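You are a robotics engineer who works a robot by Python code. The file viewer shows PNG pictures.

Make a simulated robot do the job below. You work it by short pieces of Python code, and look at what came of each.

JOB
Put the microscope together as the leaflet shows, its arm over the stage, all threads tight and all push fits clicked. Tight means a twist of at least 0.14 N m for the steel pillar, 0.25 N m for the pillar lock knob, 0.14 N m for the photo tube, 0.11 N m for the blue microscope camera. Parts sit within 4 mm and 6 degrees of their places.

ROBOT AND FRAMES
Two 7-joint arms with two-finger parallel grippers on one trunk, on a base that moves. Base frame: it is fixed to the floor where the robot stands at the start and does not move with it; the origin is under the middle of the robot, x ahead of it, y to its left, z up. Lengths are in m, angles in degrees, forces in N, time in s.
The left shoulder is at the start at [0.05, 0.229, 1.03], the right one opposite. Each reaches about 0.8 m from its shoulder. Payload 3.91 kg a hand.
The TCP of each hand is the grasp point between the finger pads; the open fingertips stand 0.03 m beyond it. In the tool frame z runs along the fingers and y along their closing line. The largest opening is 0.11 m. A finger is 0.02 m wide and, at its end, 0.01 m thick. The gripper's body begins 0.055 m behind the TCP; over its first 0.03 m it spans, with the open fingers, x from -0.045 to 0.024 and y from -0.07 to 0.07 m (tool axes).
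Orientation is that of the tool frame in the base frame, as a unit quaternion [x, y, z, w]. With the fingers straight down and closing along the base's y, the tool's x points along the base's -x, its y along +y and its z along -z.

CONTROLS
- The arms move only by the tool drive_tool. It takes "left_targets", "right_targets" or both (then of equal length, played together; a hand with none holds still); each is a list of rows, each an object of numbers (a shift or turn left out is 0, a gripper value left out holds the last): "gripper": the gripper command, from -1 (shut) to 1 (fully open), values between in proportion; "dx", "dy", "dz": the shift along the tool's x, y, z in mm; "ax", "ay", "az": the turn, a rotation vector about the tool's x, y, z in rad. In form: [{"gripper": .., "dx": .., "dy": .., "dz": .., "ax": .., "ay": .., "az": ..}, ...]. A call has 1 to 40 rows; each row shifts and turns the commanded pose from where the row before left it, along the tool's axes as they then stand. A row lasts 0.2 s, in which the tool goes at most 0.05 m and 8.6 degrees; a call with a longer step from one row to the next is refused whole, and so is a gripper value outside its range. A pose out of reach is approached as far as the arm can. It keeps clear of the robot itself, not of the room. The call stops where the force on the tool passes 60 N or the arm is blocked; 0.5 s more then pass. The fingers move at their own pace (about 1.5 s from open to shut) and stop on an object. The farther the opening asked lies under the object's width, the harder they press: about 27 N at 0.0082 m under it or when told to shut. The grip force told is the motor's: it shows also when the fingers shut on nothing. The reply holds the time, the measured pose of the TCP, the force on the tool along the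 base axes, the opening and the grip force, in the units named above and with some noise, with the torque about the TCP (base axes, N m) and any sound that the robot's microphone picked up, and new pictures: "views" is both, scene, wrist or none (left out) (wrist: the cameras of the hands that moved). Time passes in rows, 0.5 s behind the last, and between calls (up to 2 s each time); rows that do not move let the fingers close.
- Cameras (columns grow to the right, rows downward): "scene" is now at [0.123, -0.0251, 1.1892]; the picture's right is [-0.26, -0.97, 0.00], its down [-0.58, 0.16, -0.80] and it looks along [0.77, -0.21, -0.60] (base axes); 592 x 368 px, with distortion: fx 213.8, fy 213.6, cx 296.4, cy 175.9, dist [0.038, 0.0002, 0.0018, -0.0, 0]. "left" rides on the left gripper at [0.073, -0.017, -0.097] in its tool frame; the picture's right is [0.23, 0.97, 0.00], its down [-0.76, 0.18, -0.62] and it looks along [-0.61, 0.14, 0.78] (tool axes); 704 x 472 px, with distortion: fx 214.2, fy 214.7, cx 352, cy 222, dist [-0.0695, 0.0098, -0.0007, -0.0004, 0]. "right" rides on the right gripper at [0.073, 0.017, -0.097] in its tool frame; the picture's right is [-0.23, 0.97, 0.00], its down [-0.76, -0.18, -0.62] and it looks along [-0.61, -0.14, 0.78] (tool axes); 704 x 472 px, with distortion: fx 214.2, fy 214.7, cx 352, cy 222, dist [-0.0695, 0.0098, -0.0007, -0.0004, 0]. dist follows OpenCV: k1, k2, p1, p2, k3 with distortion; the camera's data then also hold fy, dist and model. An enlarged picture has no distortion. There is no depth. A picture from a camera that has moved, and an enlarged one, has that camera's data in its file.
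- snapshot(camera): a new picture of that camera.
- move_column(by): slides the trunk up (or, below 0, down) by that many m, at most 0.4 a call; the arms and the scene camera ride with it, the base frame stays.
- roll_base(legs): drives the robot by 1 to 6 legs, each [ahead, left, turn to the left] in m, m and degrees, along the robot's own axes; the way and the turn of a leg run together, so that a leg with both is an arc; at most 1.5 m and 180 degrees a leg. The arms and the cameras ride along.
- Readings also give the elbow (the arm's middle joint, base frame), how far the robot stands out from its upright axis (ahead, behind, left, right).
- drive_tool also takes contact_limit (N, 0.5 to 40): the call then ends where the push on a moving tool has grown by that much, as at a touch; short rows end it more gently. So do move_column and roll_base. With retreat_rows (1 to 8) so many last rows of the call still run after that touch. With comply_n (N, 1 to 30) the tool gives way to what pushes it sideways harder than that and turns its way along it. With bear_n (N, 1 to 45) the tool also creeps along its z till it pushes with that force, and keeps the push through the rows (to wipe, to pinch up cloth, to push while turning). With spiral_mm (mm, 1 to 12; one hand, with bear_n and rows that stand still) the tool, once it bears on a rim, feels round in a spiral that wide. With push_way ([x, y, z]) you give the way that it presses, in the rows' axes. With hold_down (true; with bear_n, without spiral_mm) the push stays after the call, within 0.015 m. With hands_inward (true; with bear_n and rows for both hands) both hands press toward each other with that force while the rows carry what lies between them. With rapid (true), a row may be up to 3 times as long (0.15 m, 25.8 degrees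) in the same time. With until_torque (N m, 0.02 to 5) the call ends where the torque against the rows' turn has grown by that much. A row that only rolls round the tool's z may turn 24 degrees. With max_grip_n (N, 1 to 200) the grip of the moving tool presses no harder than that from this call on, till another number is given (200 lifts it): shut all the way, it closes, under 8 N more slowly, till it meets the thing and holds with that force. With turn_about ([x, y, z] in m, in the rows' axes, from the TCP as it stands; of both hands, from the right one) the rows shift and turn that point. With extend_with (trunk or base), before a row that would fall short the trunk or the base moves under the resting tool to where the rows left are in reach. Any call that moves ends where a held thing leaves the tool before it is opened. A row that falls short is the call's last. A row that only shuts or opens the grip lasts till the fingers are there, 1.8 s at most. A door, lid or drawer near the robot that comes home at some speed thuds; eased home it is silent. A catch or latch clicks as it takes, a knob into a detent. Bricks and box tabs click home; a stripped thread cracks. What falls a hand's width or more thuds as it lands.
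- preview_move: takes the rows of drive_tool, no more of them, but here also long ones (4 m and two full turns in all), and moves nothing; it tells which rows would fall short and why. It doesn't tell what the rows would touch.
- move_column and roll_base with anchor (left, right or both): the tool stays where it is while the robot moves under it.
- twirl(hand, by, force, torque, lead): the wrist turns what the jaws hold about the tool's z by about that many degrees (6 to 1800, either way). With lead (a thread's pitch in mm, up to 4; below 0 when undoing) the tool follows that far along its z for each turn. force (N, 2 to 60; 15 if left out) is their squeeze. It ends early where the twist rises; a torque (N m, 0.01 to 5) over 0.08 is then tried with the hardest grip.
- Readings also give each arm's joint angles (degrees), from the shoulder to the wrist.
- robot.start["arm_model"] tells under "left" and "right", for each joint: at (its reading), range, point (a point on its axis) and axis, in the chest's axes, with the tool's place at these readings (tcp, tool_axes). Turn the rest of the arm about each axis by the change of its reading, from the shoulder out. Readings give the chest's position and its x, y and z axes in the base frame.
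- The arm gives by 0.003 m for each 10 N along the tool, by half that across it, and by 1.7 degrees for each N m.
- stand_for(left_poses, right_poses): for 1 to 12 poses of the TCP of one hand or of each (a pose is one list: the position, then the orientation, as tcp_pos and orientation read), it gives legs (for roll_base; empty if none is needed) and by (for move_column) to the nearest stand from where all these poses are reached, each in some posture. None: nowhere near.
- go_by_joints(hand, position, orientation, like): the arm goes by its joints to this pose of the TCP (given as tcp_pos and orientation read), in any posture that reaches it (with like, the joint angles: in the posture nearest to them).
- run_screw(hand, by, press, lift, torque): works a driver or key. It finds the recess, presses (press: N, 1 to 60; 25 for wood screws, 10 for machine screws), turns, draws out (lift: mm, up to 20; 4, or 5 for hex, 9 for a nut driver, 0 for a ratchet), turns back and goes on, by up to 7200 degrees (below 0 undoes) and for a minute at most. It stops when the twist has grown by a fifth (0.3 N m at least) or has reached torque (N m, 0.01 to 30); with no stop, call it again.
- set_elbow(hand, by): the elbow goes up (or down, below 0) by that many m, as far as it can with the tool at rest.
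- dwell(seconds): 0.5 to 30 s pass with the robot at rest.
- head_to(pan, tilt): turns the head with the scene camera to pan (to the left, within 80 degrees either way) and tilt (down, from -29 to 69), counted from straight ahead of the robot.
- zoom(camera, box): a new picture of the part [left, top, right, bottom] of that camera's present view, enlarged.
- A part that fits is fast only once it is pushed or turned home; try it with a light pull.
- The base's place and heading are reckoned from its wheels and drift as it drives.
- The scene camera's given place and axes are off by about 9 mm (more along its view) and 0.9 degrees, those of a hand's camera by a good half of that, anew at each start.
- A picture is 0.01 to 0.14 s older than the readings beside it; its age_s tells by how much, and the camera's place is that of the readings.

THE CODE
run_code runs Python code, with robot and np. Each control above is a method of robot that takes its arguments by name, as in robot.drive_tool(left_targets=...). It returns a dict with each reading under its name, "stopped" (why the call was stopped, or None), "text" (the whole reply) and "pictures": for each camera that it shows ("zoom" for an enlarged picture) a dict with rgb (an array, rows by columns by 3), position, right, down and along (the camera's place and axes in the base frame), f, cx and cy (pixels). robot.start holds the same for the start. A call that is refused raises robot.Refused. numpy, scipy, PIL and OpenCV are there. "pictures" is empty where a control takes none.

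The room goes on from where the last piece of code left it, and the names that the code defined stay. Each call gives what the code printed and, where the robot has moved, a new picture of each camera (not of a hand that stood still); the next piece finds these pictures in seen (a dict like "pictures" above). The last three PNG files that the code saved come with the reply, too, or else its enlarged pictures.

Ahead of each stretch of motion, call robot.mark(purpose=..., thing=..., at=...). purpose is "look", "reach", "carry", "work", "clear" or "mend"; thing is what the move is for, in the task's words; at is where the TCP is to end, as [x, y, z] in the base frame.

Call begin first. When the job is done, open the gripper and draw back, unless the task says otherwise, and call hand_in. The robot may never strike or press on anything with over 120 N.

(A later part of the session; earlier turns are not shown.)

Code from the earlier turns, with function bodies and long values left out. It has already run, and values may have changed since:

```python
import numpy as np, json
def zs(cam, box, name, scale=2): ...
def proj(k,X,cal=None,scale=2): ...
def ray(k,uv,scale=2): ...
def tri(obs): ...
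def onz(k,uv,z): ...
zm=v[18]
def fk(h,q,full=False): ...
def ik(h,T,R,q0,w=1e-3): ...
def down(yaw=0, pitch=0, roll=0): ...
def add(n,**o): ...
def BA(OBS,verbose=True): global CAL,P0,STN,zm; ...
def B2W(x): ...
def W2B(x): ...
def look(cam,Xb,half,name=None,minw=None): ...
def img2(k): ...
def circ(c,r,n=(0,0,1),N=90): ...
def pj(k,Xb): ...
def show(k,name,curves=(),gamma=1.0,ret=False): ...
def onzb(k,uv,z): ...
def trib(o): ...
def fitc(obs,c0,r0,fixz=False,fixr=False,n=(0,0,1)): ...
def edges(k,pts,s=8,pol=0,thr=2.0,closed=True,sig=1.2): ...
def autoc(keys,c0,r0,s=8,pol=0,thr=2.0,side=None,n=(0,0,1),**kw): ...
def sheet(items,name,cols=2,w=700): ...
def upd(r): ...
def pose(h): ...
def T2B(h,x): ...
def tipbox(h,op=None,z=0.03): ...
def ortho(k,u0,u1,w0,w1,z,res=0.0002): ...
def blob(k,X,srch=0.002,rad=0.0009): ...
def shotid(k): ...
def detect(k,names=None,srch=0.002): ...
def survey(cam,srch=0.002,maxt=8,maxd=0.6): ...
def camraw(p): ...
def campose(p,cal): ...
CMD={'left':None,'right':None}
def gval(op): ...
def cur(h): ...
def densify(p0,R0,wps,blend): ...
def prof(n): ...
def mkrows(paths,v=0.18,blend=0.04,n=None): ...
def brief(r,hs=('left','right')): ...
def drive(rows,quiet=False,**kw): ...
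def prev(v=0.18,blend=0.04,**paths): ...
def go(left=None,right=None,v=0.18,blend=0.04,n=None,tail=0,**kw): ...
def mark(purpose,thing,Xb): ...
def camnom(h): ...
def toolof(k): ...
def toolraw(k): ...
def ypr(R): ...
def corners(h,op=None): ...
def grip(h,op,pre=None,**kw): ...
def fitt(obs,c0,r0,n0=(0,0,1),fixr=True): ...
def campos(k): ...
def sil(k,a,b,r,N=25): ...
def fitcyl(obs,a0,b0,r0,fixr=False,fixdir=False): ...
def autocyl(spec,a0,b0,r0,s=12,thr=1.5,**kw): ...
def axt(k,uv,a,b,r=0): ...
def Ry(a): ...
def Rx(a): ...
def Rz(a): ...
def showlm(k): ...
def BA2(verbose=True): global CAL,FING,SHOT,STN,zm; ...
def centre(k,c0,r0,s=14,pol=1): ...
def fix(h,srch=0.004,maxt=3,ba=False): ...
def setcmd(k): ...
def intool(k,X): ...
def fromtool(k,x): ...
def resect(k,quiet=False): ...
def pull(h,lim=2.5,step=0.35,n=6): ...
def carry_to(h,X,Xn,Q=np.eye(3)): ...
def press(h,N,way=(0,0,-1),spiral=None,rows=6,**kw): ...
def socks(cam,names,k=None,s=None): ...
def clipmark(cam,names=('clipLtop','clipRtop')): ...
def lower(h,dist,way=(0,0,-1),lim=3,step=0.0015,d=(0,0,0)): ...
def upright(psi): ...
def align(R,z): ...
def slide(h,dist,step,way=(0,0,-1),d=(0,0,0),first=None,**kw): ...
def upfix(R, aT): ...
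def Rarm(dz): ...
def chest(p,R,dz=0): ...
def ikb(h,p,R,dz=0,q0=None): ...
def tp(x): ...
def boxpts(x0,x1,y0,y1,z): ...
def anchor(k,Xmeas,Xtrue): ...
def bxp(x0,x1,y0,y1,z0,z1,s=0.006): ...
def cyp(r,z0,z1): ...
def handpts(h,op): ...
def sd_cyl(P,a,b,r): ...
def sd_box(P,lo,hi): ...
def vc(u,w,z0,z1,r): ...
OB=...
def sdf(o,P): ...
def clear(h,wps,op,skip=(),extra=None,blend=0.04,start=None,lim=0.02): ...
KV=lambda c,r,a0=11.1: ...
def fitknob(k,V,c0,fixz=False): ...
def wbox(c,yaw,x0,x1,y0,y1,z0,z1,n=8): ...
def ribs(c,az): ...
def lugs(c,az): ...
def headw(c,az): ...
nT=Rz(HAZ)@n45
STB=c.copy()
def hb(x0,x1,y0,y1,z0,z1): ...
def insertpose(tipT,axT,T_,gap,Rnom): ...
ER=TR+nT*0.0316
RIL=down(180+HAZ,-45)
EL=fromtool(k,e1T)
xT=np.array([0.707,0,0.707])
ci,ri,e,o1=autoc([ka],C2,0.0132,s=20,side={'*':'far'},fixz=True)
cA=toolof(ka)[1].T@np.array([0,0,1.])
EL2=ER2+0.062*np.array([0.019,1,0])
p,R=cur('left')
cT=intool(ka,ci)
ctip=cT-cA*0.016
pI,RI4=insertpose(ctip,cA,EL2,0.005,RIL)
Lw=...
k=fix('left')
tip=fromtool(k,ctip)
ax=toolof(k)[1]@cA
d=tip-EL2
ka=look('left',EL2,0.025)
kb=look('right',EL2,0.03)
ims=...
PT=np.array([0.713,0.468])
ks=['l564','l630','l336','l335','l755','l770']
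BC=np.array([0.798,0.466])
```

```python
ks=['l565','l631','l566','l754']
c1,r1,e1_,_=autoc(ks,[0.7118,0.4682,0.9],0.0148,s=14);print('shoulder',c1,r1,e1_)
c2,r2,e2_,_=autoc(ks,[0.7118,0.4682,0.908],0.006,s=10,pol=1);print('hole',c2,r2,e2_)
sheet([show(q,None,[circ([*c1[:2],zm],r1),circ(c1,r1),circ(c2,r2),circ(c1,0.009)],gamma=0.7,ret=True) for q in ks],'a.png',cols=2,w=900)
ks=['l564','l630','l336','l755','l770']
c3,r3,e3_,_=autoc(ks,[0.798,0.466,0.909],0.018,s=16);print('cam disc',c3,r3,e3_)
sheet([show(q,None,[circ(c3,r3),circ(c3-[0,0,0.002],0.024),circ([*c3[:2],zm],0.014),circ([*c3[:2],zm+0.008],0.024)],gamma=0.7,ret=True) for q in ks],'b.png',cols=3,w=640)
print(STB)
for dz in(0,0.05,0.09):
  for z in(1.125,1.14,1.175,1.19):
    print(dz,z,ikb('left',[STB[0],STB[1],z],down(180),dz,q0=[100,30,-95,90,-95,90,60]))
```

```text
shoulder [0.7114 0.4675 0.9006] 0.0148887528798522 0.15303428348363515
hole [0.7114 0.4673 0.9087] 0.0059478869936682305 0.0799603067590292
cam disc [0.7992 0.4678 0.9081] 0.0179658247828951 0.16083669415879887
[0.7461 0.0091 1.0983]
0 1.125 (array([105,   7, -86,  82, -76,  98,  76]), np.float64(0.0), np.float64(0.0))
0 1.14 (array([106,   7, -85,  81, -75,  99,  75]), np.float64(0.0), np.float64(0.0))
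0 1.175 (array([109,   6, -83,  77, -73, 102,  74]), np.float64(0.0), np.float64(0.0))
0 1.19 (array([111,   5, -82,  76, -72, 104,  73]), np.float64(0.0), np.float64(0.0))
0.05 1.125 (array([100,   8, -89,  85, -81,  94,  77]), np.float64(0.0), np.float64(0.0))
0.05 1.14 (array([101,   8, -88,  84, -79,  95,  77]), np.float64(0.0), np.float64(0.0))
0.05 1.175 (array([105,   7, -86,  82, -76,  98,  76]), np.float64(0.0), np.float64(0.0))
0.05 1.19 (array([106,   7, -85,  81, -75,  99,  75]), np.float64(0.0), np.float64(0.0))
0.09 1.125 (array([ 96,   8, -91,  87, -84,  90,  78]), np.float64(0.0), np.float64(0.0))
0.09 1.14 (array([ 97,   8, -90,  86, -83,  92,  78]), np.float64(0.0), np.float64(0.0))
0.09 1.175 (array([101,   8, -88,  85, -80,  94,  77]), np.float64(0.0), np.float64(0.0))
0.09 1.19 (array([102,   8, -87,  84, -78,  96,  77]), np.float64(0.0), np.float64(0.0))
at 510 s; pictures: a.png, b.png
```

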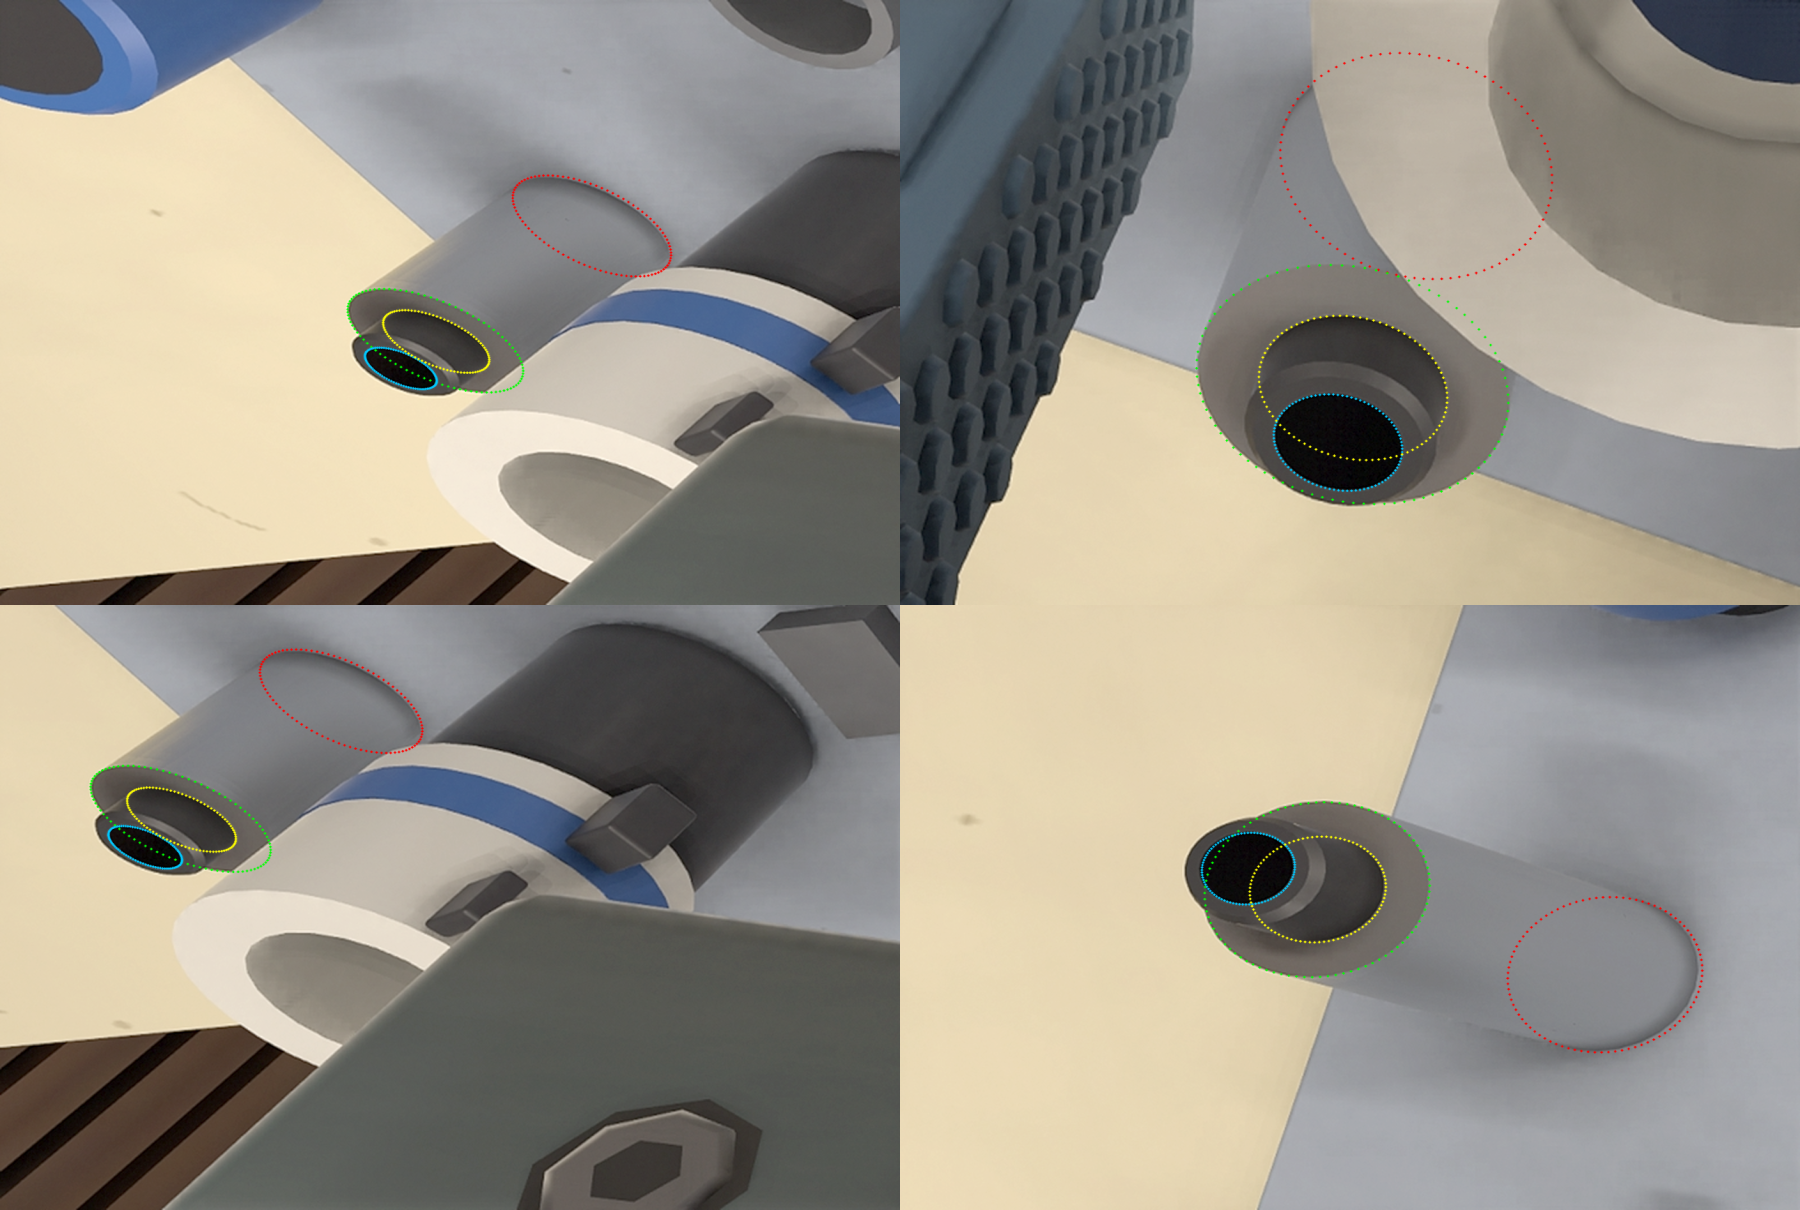

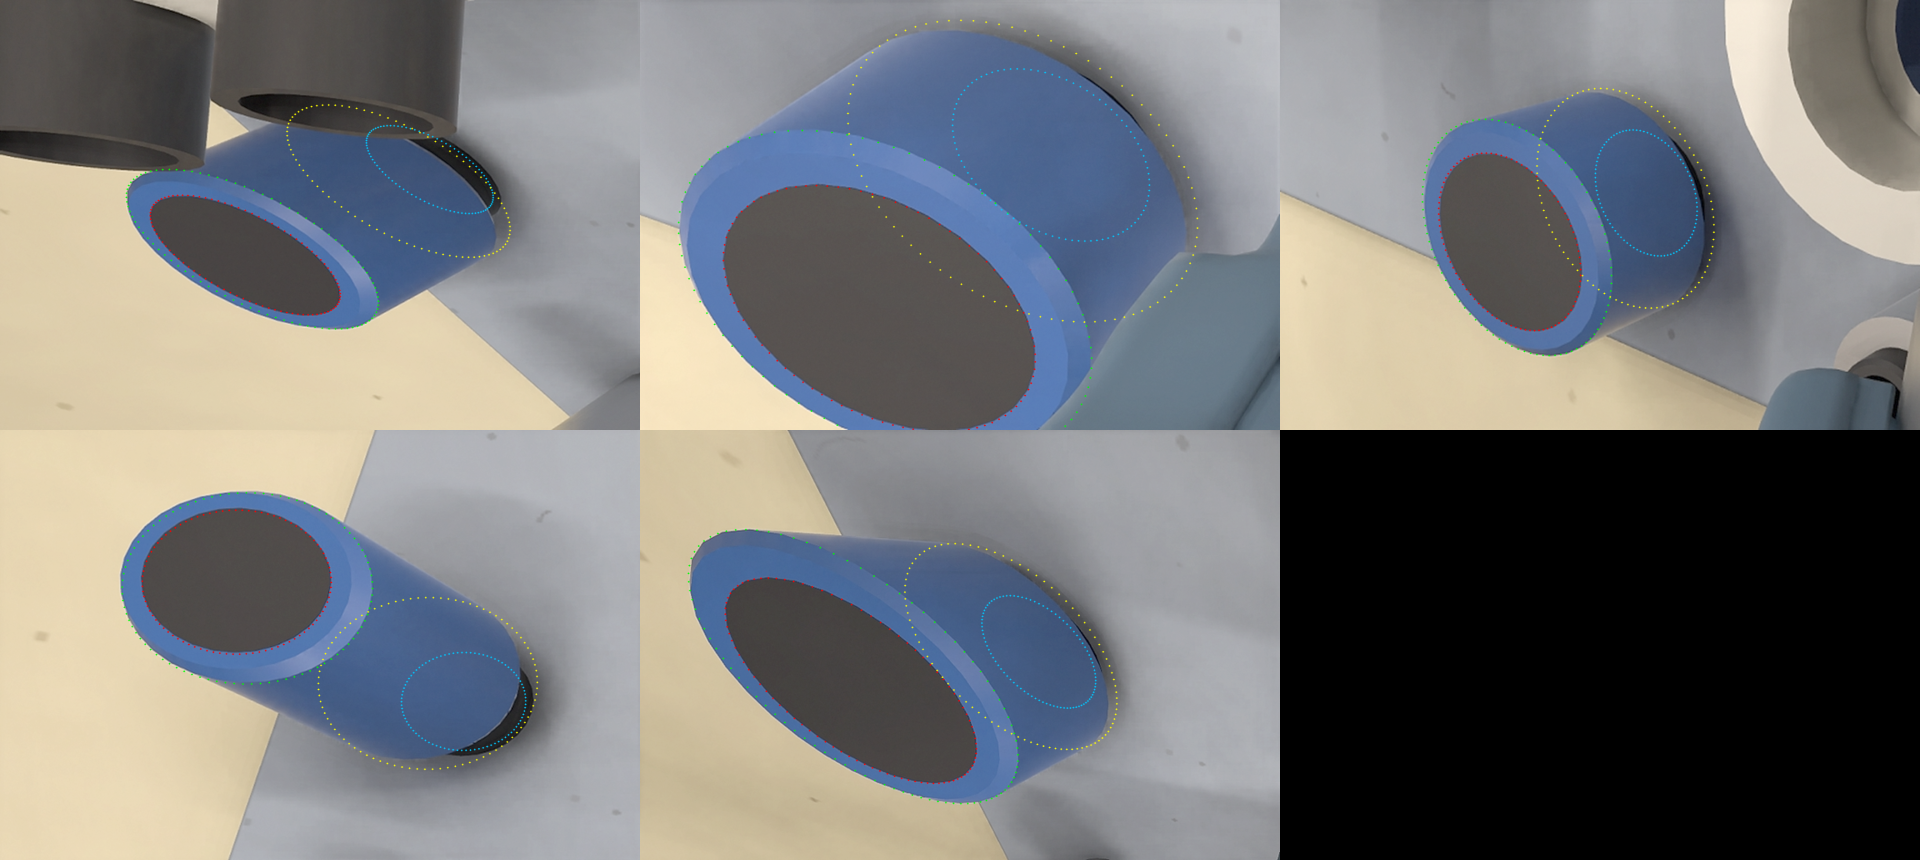

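```python
PTc=np.array([0.7114,0.4674]);BCc=np.array([0.7992,0.4678])
OB['pt']=vc(*PTc,zm,0.9085,0.015);OB['bcam']=vc(*BCc,zm,0.908,0.024)
ks=look('left',STB,0.02);kr=look('right',STB,0.03);print(ks,kr)
sheet([show(q,None,[circ(STB,0.008),circ(STB-[0,0,0.001],0.009),circ(STB-[0,0,0.008],0.009)],gamma=1.3,ret=True) for q in (ks,kr)],'a.png',w=950)
p,R=cur('left')
pg=np.array([*PTc,zm+0.040]);Rg=down(180)
Lw=[(p+nT*0.042,R),(np.array([0.625,0.14,1.165]),down(180,-38),0.052),(np.array([0.70,0.42,1.04]),down(180,-5)),(pg+[0,0,0.085],Rg),(pg+[0,0,0.045],Rg)]
clear('left',Lw,0.047);prev(left=Lw);print(ikb('left',pg,Rg))
```

```text
l808 r809
 clear: finger-cupL 6.5@0.02, finger-eL 6.7@0.00, finger-cupR 7.2@0.00, finger-eR 13.0@0.00, finger-pt 13.7@1.00
19 every row is in reach
(array([  92,   76, -111,  101,  -93,   72,   25]), np.float64(0.0), np.float64(0.0))
at 510 s; pictures: scene, a.png
```

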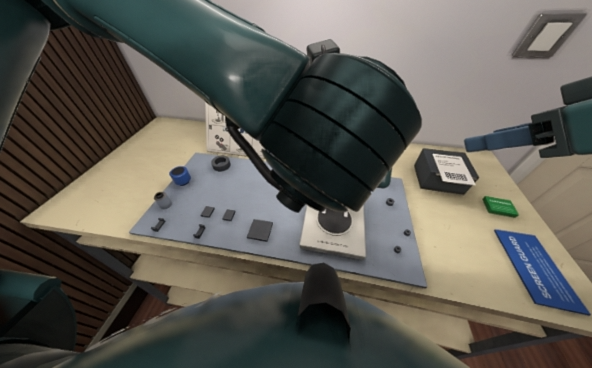

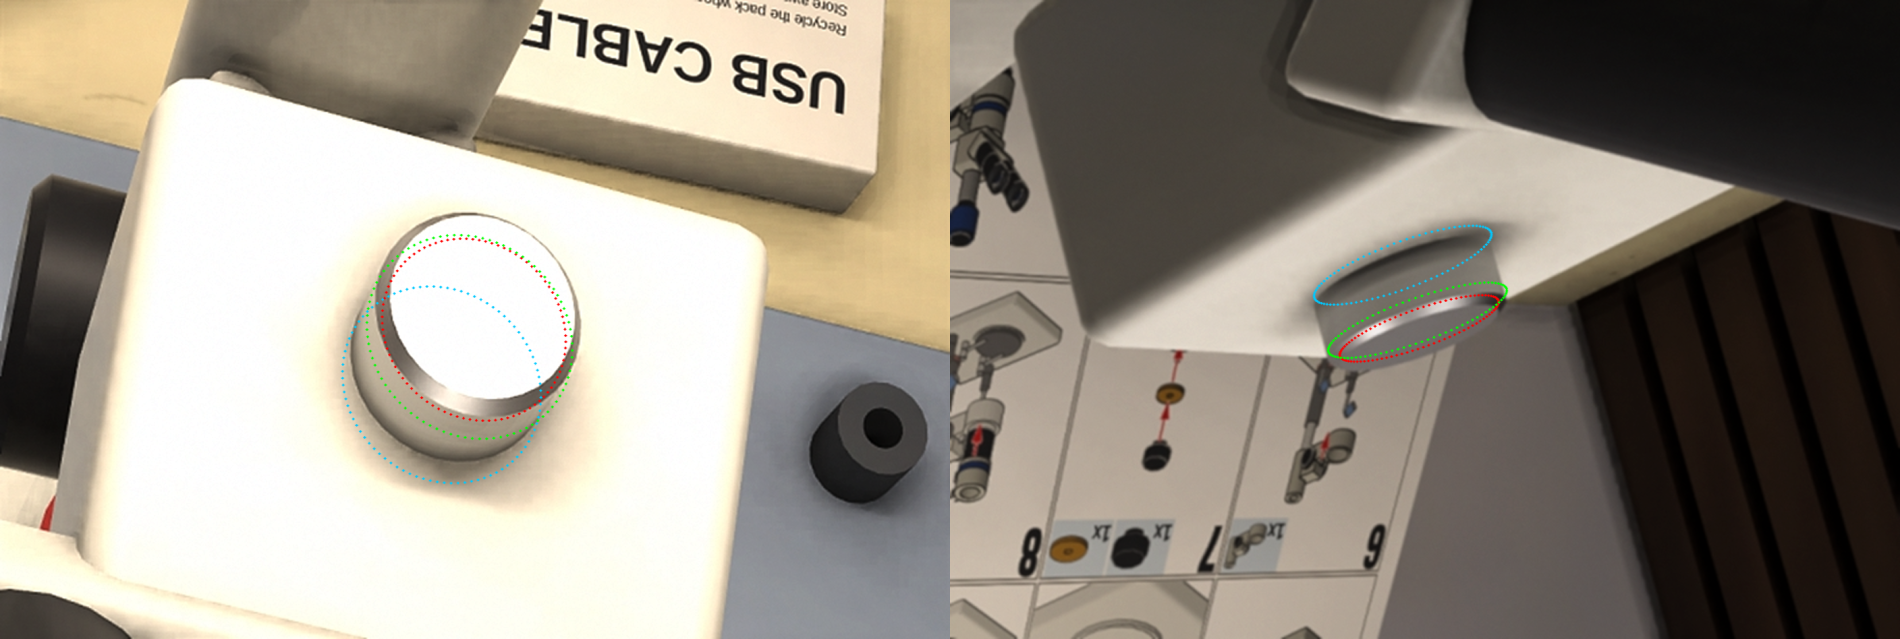

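```python
keepL=CMD['left']
k=fix('right');CMD['right']=None
kr=look('right',STB,0.02)
k=fix('left')
ks=look('left',STB,0.02)
c,r_,e,ob=autoc([ks],STB+[0.0015,0,0.001],0.008,s=25,pol=-1,fixz=True);print(c,r_,e,intool(ks,c))
o=campos(ks);v=(c-o)/np.linalg.norm(c-o)
cands=[o+v*((z-o[2])/v[2]) for z in(1.098,1.0995,1.101)];print(cands)
sheet([show(ks,None,[circ(c,r_),circ(c-[0,0,0.008],0.009)],gamma=1.3,ret=True),show(kr,None,[circ(x,0.008) for x in cands],gamma=1.0,ret=True)],'a.png',w=950)
```

```text
right ['r810'] ['m1', 'm15', 'n3', 'm40']
 resect 4 res [0.2 0.3 0.7 0.5]
 tool [ 0.712  -0.1871  1.1693] -raw [1.5 0.8 0.2] -tcp [1.1 0.6 1.2] ypr [31.52 44.93 -0.03]
left ['l812', 'l813', 'l814'] []
 resect 6 res [0.2 0.1 0.5 0.2 0.3 0.5]
 tool [0.6461 0.042  1.143 ] -raw [-0.  -0.5  0.5] -tcp [ 0.5 -1.  -0.2] ypr [179.1  -45.11   0.17]
[0.7475 0.0089 1.0993] 0.00801011481315672 0.01825478636889848 [0.0409 0.0312 0.1032]
[array([0.7484, 0.0085, 1.098 ]), array([0.7473, 0.0089, 1.0995]), array([0.7462, 0.0094, 1.101 ])]
at 510 s; pictures: a.png
```

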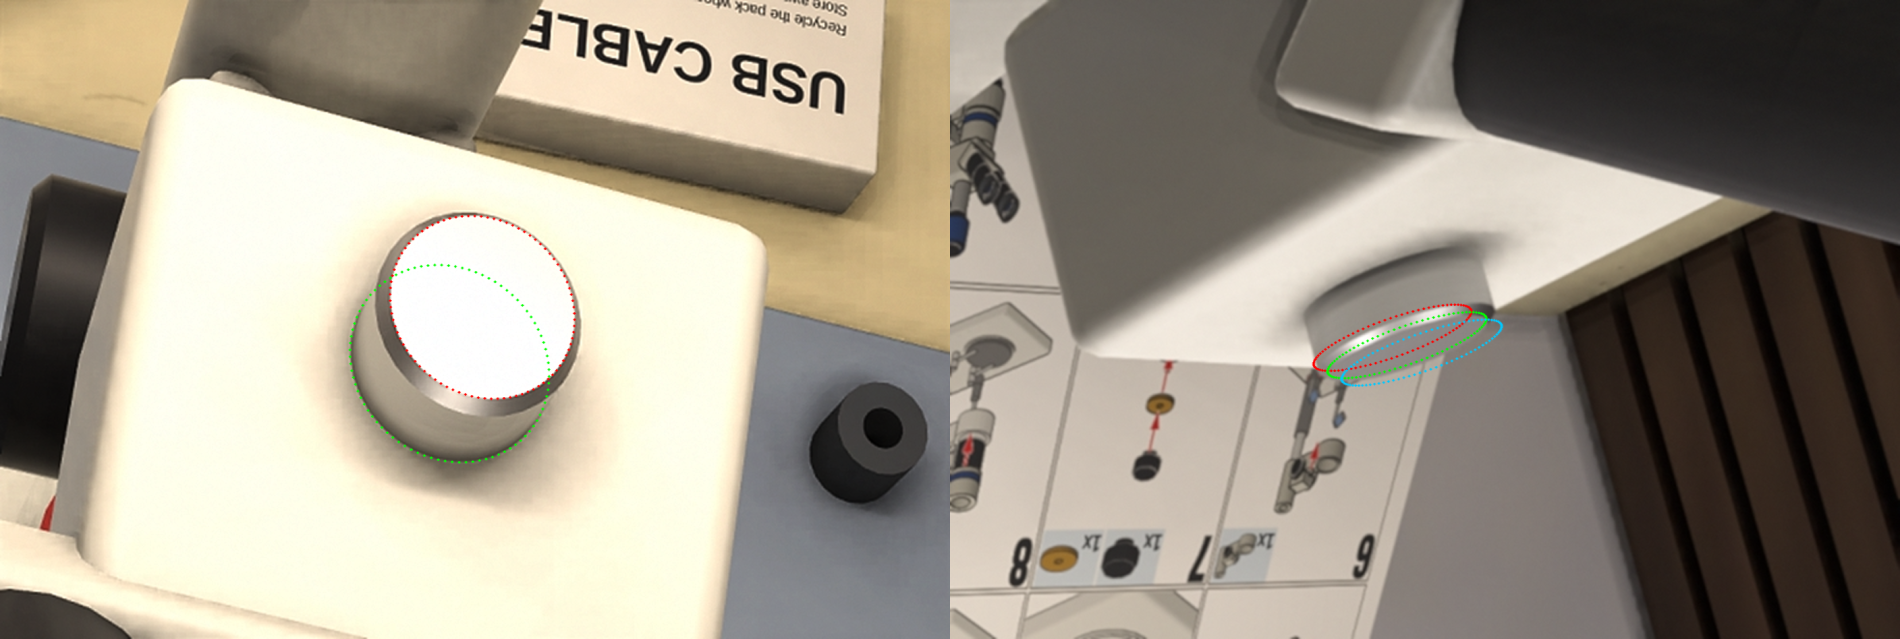

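```python
STB=np.array([0.7473,0.0089,1.0995])
mark('clear','eye cup',p+nT*0.042)
r=grip('left',0.047)
mark('reach','photo tube',pg)
r=go(left=Lw)
k=fix('left')
ka=look('left',[*PTc,0.895],0.04)
c2,r2,e2_,_=autoc([ka],[*PTc,0.9085],0.006,s=25,pol=1,fixz=True);print('hole',c2,r2,e2_,intool(ka,c2))
kb=look('right',ER,0.04);kc=look('scene',(ER+EL)/2,0.07)
sheet([show(ka,None,[circ(c2,r2),circ(c2-[0,0,0.008],0.015),circ([*c2[:2],zm],0.015)],gamma=0.7,ret=True),show(kb,None,gamma=0.7,ret=True),show(kc,None,gamma=0.7,ret=True)],'a.png',w=800)
```

```text
t=510.4 stopped=None
 left p=[0.6456 0.0431 1.1431] ypr=[179.06 -45.01   0.12] F=[-0.7 -0.3  0.1] T=[-0.02  0.   -0.01] op=0.0474 g=0.1 q=[119, 12, -90, 131, -104, 97, 118]
 left_mean force: [-0.14, 0.07, -0.12] | right_mean force: [0.3, -0.22, -0.01] | left joints allow a turn about the tool's z of: [290.0, -60.0]
t=514.7 stopped=None
 left p=[0.7097 0.4665 0.9454] ypr=[179.76   0.1    0.13] F=[0.8 0.3 0.6] T=[-0.01  0.02 -0.02] op=0.0523 g=0.2 q=[92, 78, -103, 103, -92, 80, 24]
 left joints allow a turn about the tool's z of: [190.0, -140.0]
  err left [-1.7 -0.9 -1.7] [-0.13  0.1  -0.24] rows 19
left ['l816', 'l817', 'l818'] ['m23', 'm24', 'm30', 'm31', 'n2', 'm17', 'm18', 'm22']
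 resect 8 res [0.4 0.3 0.3 0.3 0.4 0.4 0.3 0.4]
 tool [0.7099 0.4665 0.9463] -raw [0.2 0.9 0.1] -tcp [0.2 0.  0.9] ypr [179.78   0.02   0.04]
hole [0.7113 0.468  0.9085] 0.005976960259392417 0.015842138634800135 [ 0.0014 -0.0015  0.0378]
at 515 s; pictures: scene, left, a.png
```

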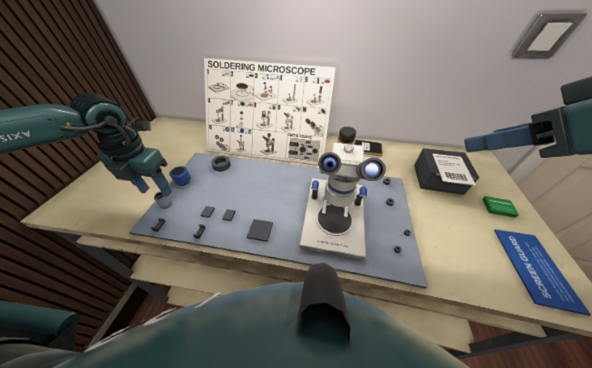

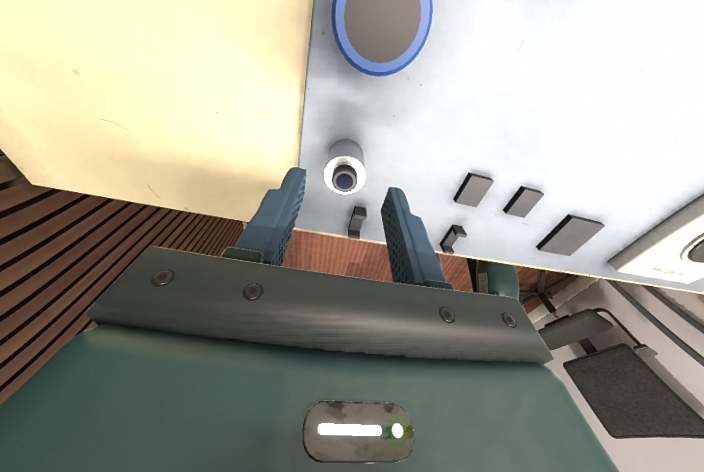

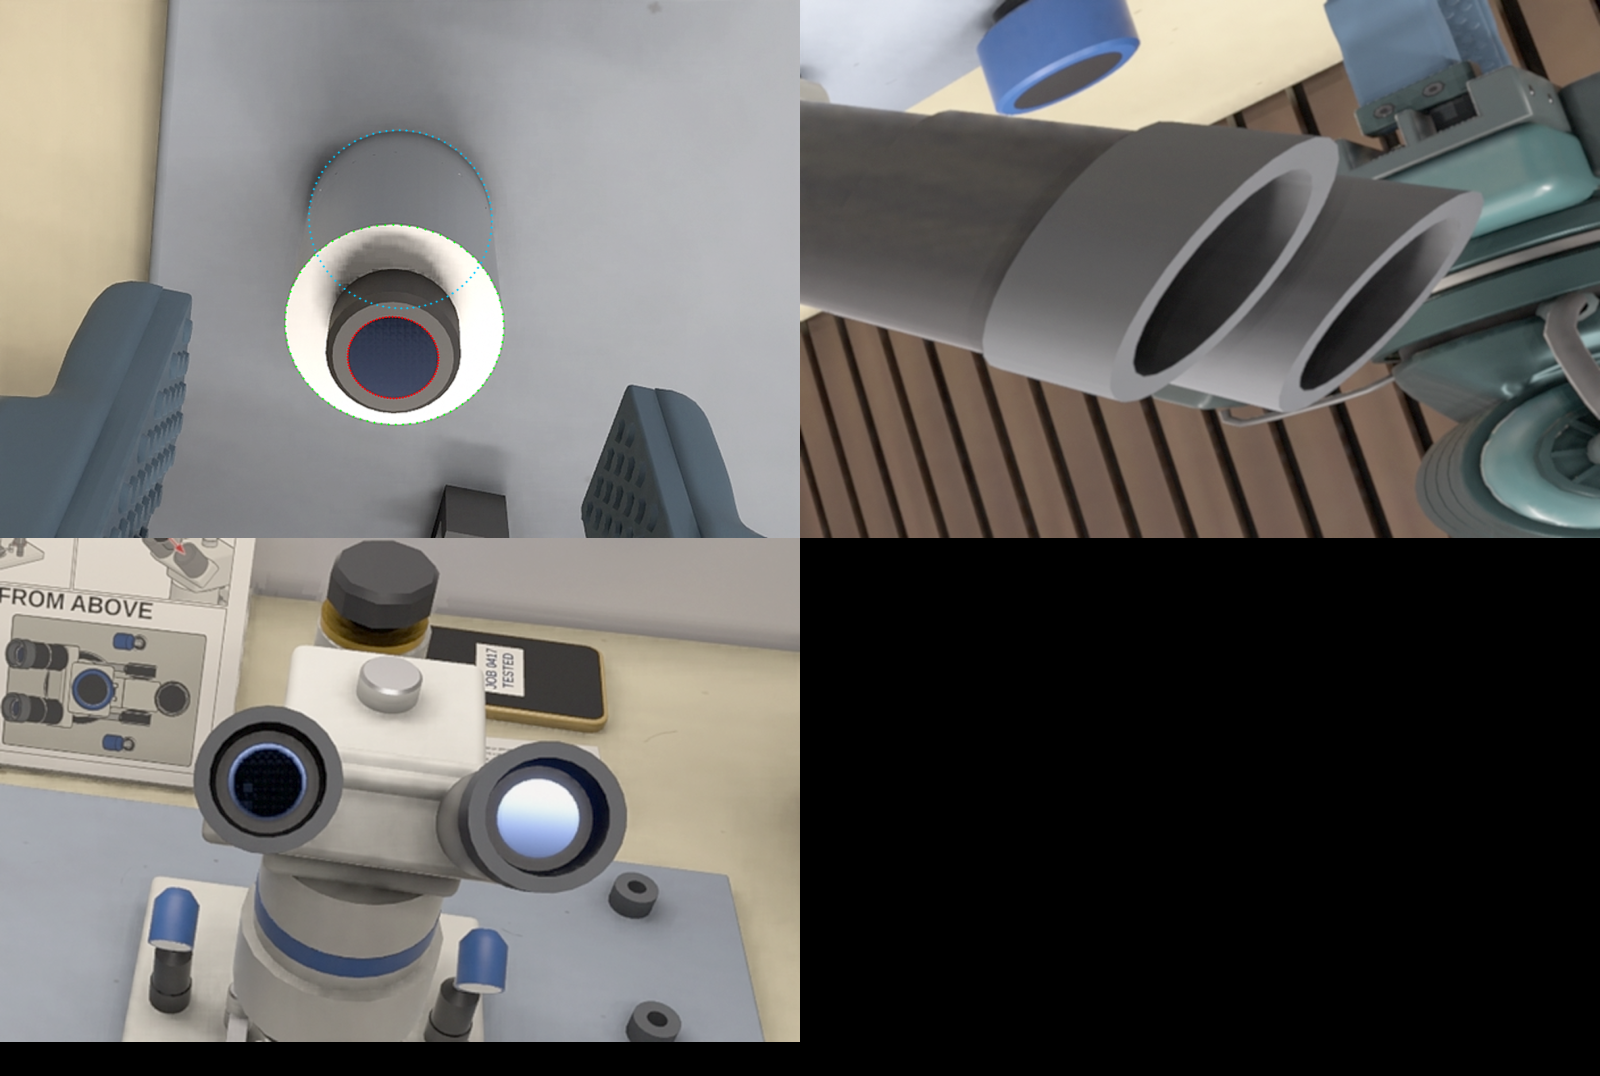

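```python
pg=np.array([c2[0],c2[1],zm+0.040])
r=go(left=[(pg,Rg,0.044)],n=5)
k=fix('left')
ka=look('left',[*PTc,0.895],0.04)
c2,r2,e2_,_=autoc([ka],[*PTc,0.9085],0.006,s=25,pol=1,fixz=True);print('hole',c2,r2,e2_,intool(ka,c2))
dd=intool(ka,c2)
r=grip('left',0.0,pre=(np.array([c2[0],c2[1],cur('left')[0][2]]),Rg) if np.hypot(*dd[:2])>0.001 else None)
k=fix('left')
ka=look('left',[*PTc,0.89],0.04)
c2,r2,e2_,_=autoc([ka],[*PTc,0.9085],0.006,s=25,pol=1,fixz=True);print('hole',c2,r2,e2_,intool(ka,c2))
show(ka,'a.png',[circ(c2,r2),circ(c2-[0,0,0.008],0.015),circ([*c2[:2],zm],0.015)],gamma=0.7)
kbc3=look('left',[*BCc,0.90],0.04);print(kbc3)
```

```text
t=516.1 stopped=None
 left p=[0.714 0.469 0.901] ypr=[-179.68    0.23    0.03] F=[-0.2  0.3 -0.1] T=[ 0.01 -0.02  0.01] op=0.0443 g=0.0 q=[87, 76, -105, 100, -94, 73, 24]
 left joints allow a turn about the tool's z of: [190.0, -140.0]
  err left [ 2.8  1.  -1.1] [-0.03  0.23  0.32] rows 5
left ['l822', 'l823'] ['m18', 'm22', 'm24']
 resect 3 res [0.2 0.5 0.1]
 tool [0.713  0.4687 0.9016] -raw [-1.7 -0.6  0. ] -tcp [-1.  -0.3  0.6] ypr [-179.7     0.09    0.19]
hole [0.7103 0.4675 0.9085] 0.006843526915750136 0.2860910122263546 [-0.0027  0.0012 -0.0069]
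t=517.0 stopped=None
 left p=[0.7099 0.468  0.9011] ypr=[179.76   0.26  -0.2 ] F=[-0.3 -0.7 -0.1] T=[-0.02 -0.01  0.04] op=0.0292 g=26.5 q=[87, 76, -105, 101, -94, 73, 24]
 left joints allow a turn about the tool's z of: [190.0, -140.0]
left ['l825', 'l826'] ['m17', 'm18', 'm22', 'm24']
 resect 4 res [1.1 0.7 0.8 0.3]
 tool [0.7105 0.468  0.9019] -raw [-1.7 -1.1 -0.4] -tcp [ 0.6 -0.   0.8] ypr [179.78   0.16  -0.19]
hole [0.7102 0.4674 0.9085] 0.006753693082863791 0.35881855173334554 [-0.0003  0.0006 -0.0066]
l828
at 517 s; pictures: scene, left, a.png
```

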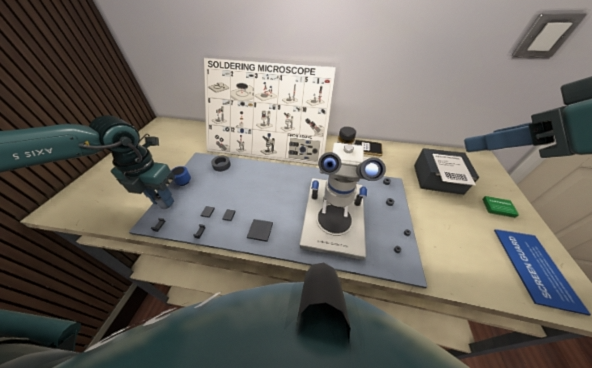

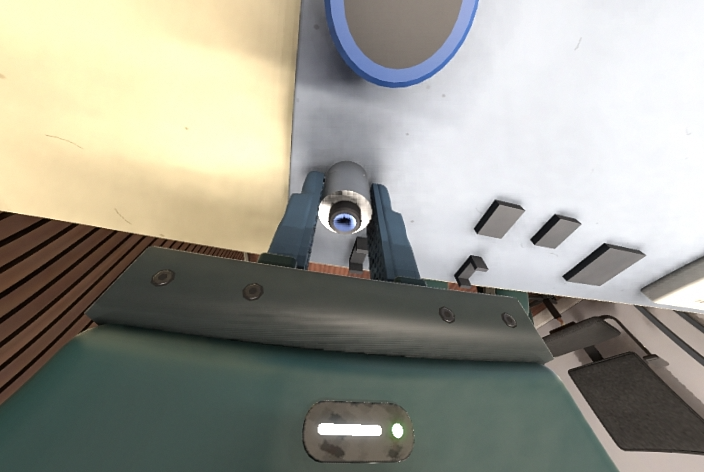

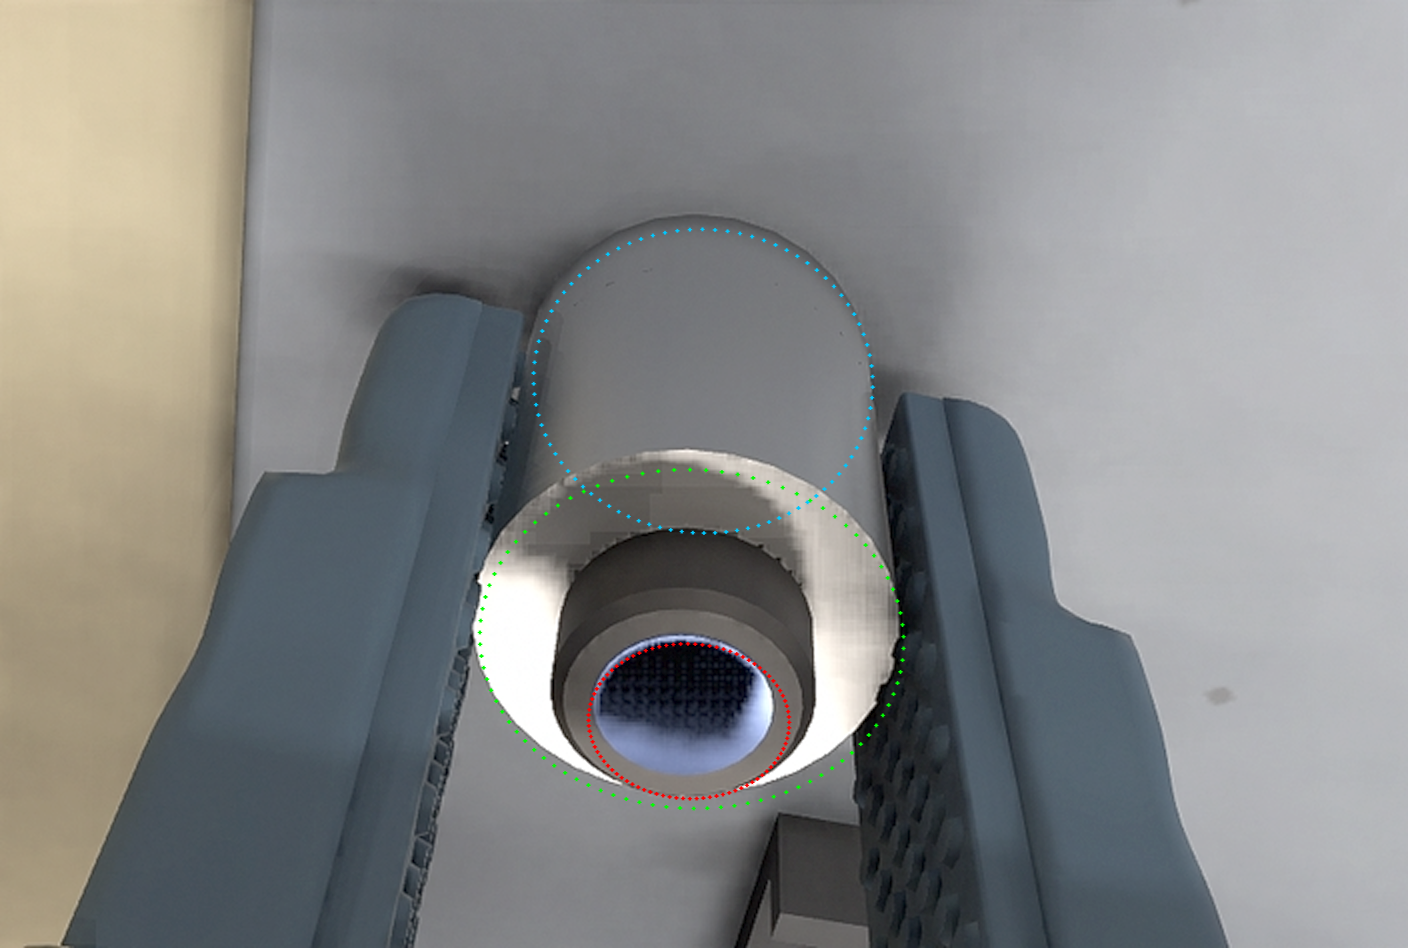

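```python
c1,r1,e1_,_=autoc([ka],[0.7113,0.4678,0.9005],0.015,s=14,pol=-1,fixz=True);print('shoulder',c1,r1,e1_,intool(ka,c1))
show(ka,'a.png',[circ(c1,r1),circ(c1+[0,0,0.008],0.006),circ([*c1[:2],zm],0.015)],gamma=0.7)
tT=intool(ka,c1);tA=toolof(ka)[1].T@np.array([0,0,1.]);ttip=tT-tA*0.0385
Rt=upfix(down(250),tA);pI=STB+[0,0,0.006]-Rt@ttip
print(pI,ikb('left',pI,Rt,0,q0=[105,7,-86,82,-76,98,146]))
p,R=cur('left');OB.pop('pt',None);OB['stubM']=vc(STB[0],STB[1],1.09,STB[2],0.009)
Lw=[(p+[0,0,0.07],R),(np.array([0.72,0.25,1.13]),down(205)),(pI+[0,0.07,0.035],down(243)),(pI+[0,0,0.016],Rt),(pI,Rt)]
ex=cyp(0.015,tT[2],ttip[2])
clear('left',Lw,0.03,extra=ex);prev(left=Lw)
print(OB['plateM'],OB['headM'])
```

```text
shoulder [0.7116 0.468  0.9005] 0.01494228461565982 0.0933447390881284 [ 0.0011 -0.0001  0.0014]
[0.747  0.0079 1.1454] (array([106,   6, -85,  80, -75, 100, 145]), np.float64(0.0), np.float64(0.0))
 clear: held-mat -0.2@0.00, held-stubM 7.7@1.00, held-plateM 9.2@1.00, finger-mat 11.6@0.00, held-headM 14.4@1.00, finger-stubM 18.8@1.00, finger-plateM 19.9@1.00
20 every row is in reach
('b', array([ 0.6935, -0.0386,  1.0605]), array([0.7275, 0.0574, 1.0975])) ('b', array([ 0.7105, -0.0196,  1.0475]), array([0.7685, 0.0384, 1.091 ]))
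at 517 s; pictures: scene, a.png
```

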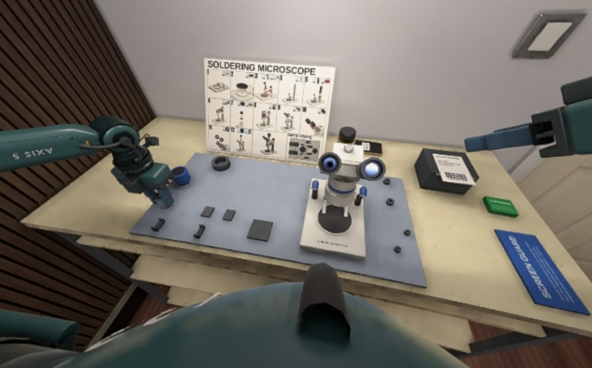

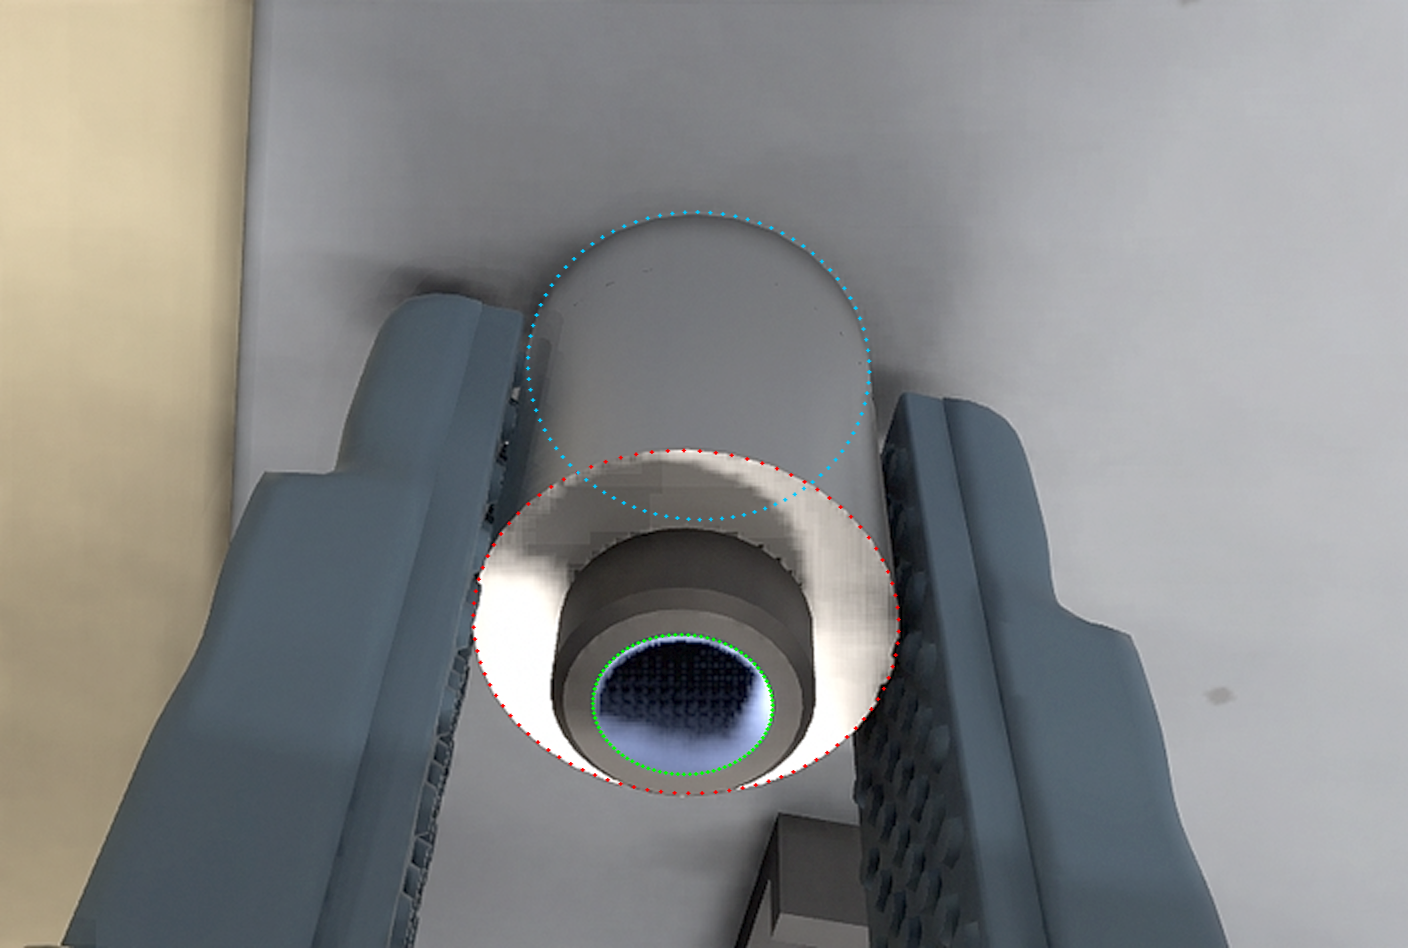

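```python
mark('carry','photo tube',pI-[0,0,0.01])
r=go(left=Lw)
k=fix('left')
tip=fromtool(k,ttip);ax=toolof(k)[1]@tA
print('tip-STB',(tip-STB)*1000,'ax',np.degrees(ax[:2]))
fix('right');CMD['right']=None
ka=look('left',STB+[0,0,0.01],0.04);kb=look('right',STB+[0,0,0.008],0.03);kc=look('scene',STB+[0,0,0.008],0.03)
ims=[show(q,None,[circ(STB,0.008),circ(tip,0.015,ax),circ(fromtool(k,tT),0.015,ax),circ(STB-[0,0,0.008],0.009)],gamma=1,ret=True) for q in(ka,kb,kc)]
sheet(ims,'a.png',w=950)
```

```text
t=521.5 stopped=None
 left p=[0.7442 0.0074 1.1455] ypr=[-110.03   -0.2     0.11] F=[ 0.3 -0.2 -0.8] T=[-0.03 -0.01  0.  ] op=0.0292 g=26.7 q=[114, 6, -94, 80, -67, 93, 143]
 left joints allow a turn about the tool's z of: [320.0, -30.0]
  err left [-2.8 -0.4  0.1] [ 0.24 -0.4  -0.03] rows 20
left ['l829', 'l830', 'l831'] ['m1', 'm15', 'm40', 'm23', 'm31', 'n0', 'n3', 'm41']
 resect 8 res [0.4 0.2 0.1 0.3 0.3 0.3 0.6 0.3]
 tool [0.7444 0.0073 1.1457] -raw [ 0.6 -0.6  0.6] -tcp [ 0.2 -0.2  0.2] ypr [-110.03   -0.16   -0.07]
tip-STB [-2.4361 -0.4256  6.2752] ax [-0.2178 -0.2634]
right ['r832'] ['m1', 'm15', 'n3', 'm40']
 resect 4 res [0.2 0.2 0.7 0.6]
 tool [ 0.712  -0.1869  1.1694] -raw [1.5 1.  0.2] -tcp [1.1 0.8 1.3] ypr [31.53 44.94 -0.03]
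at 521 s; pictures: scene, left, a.png
```

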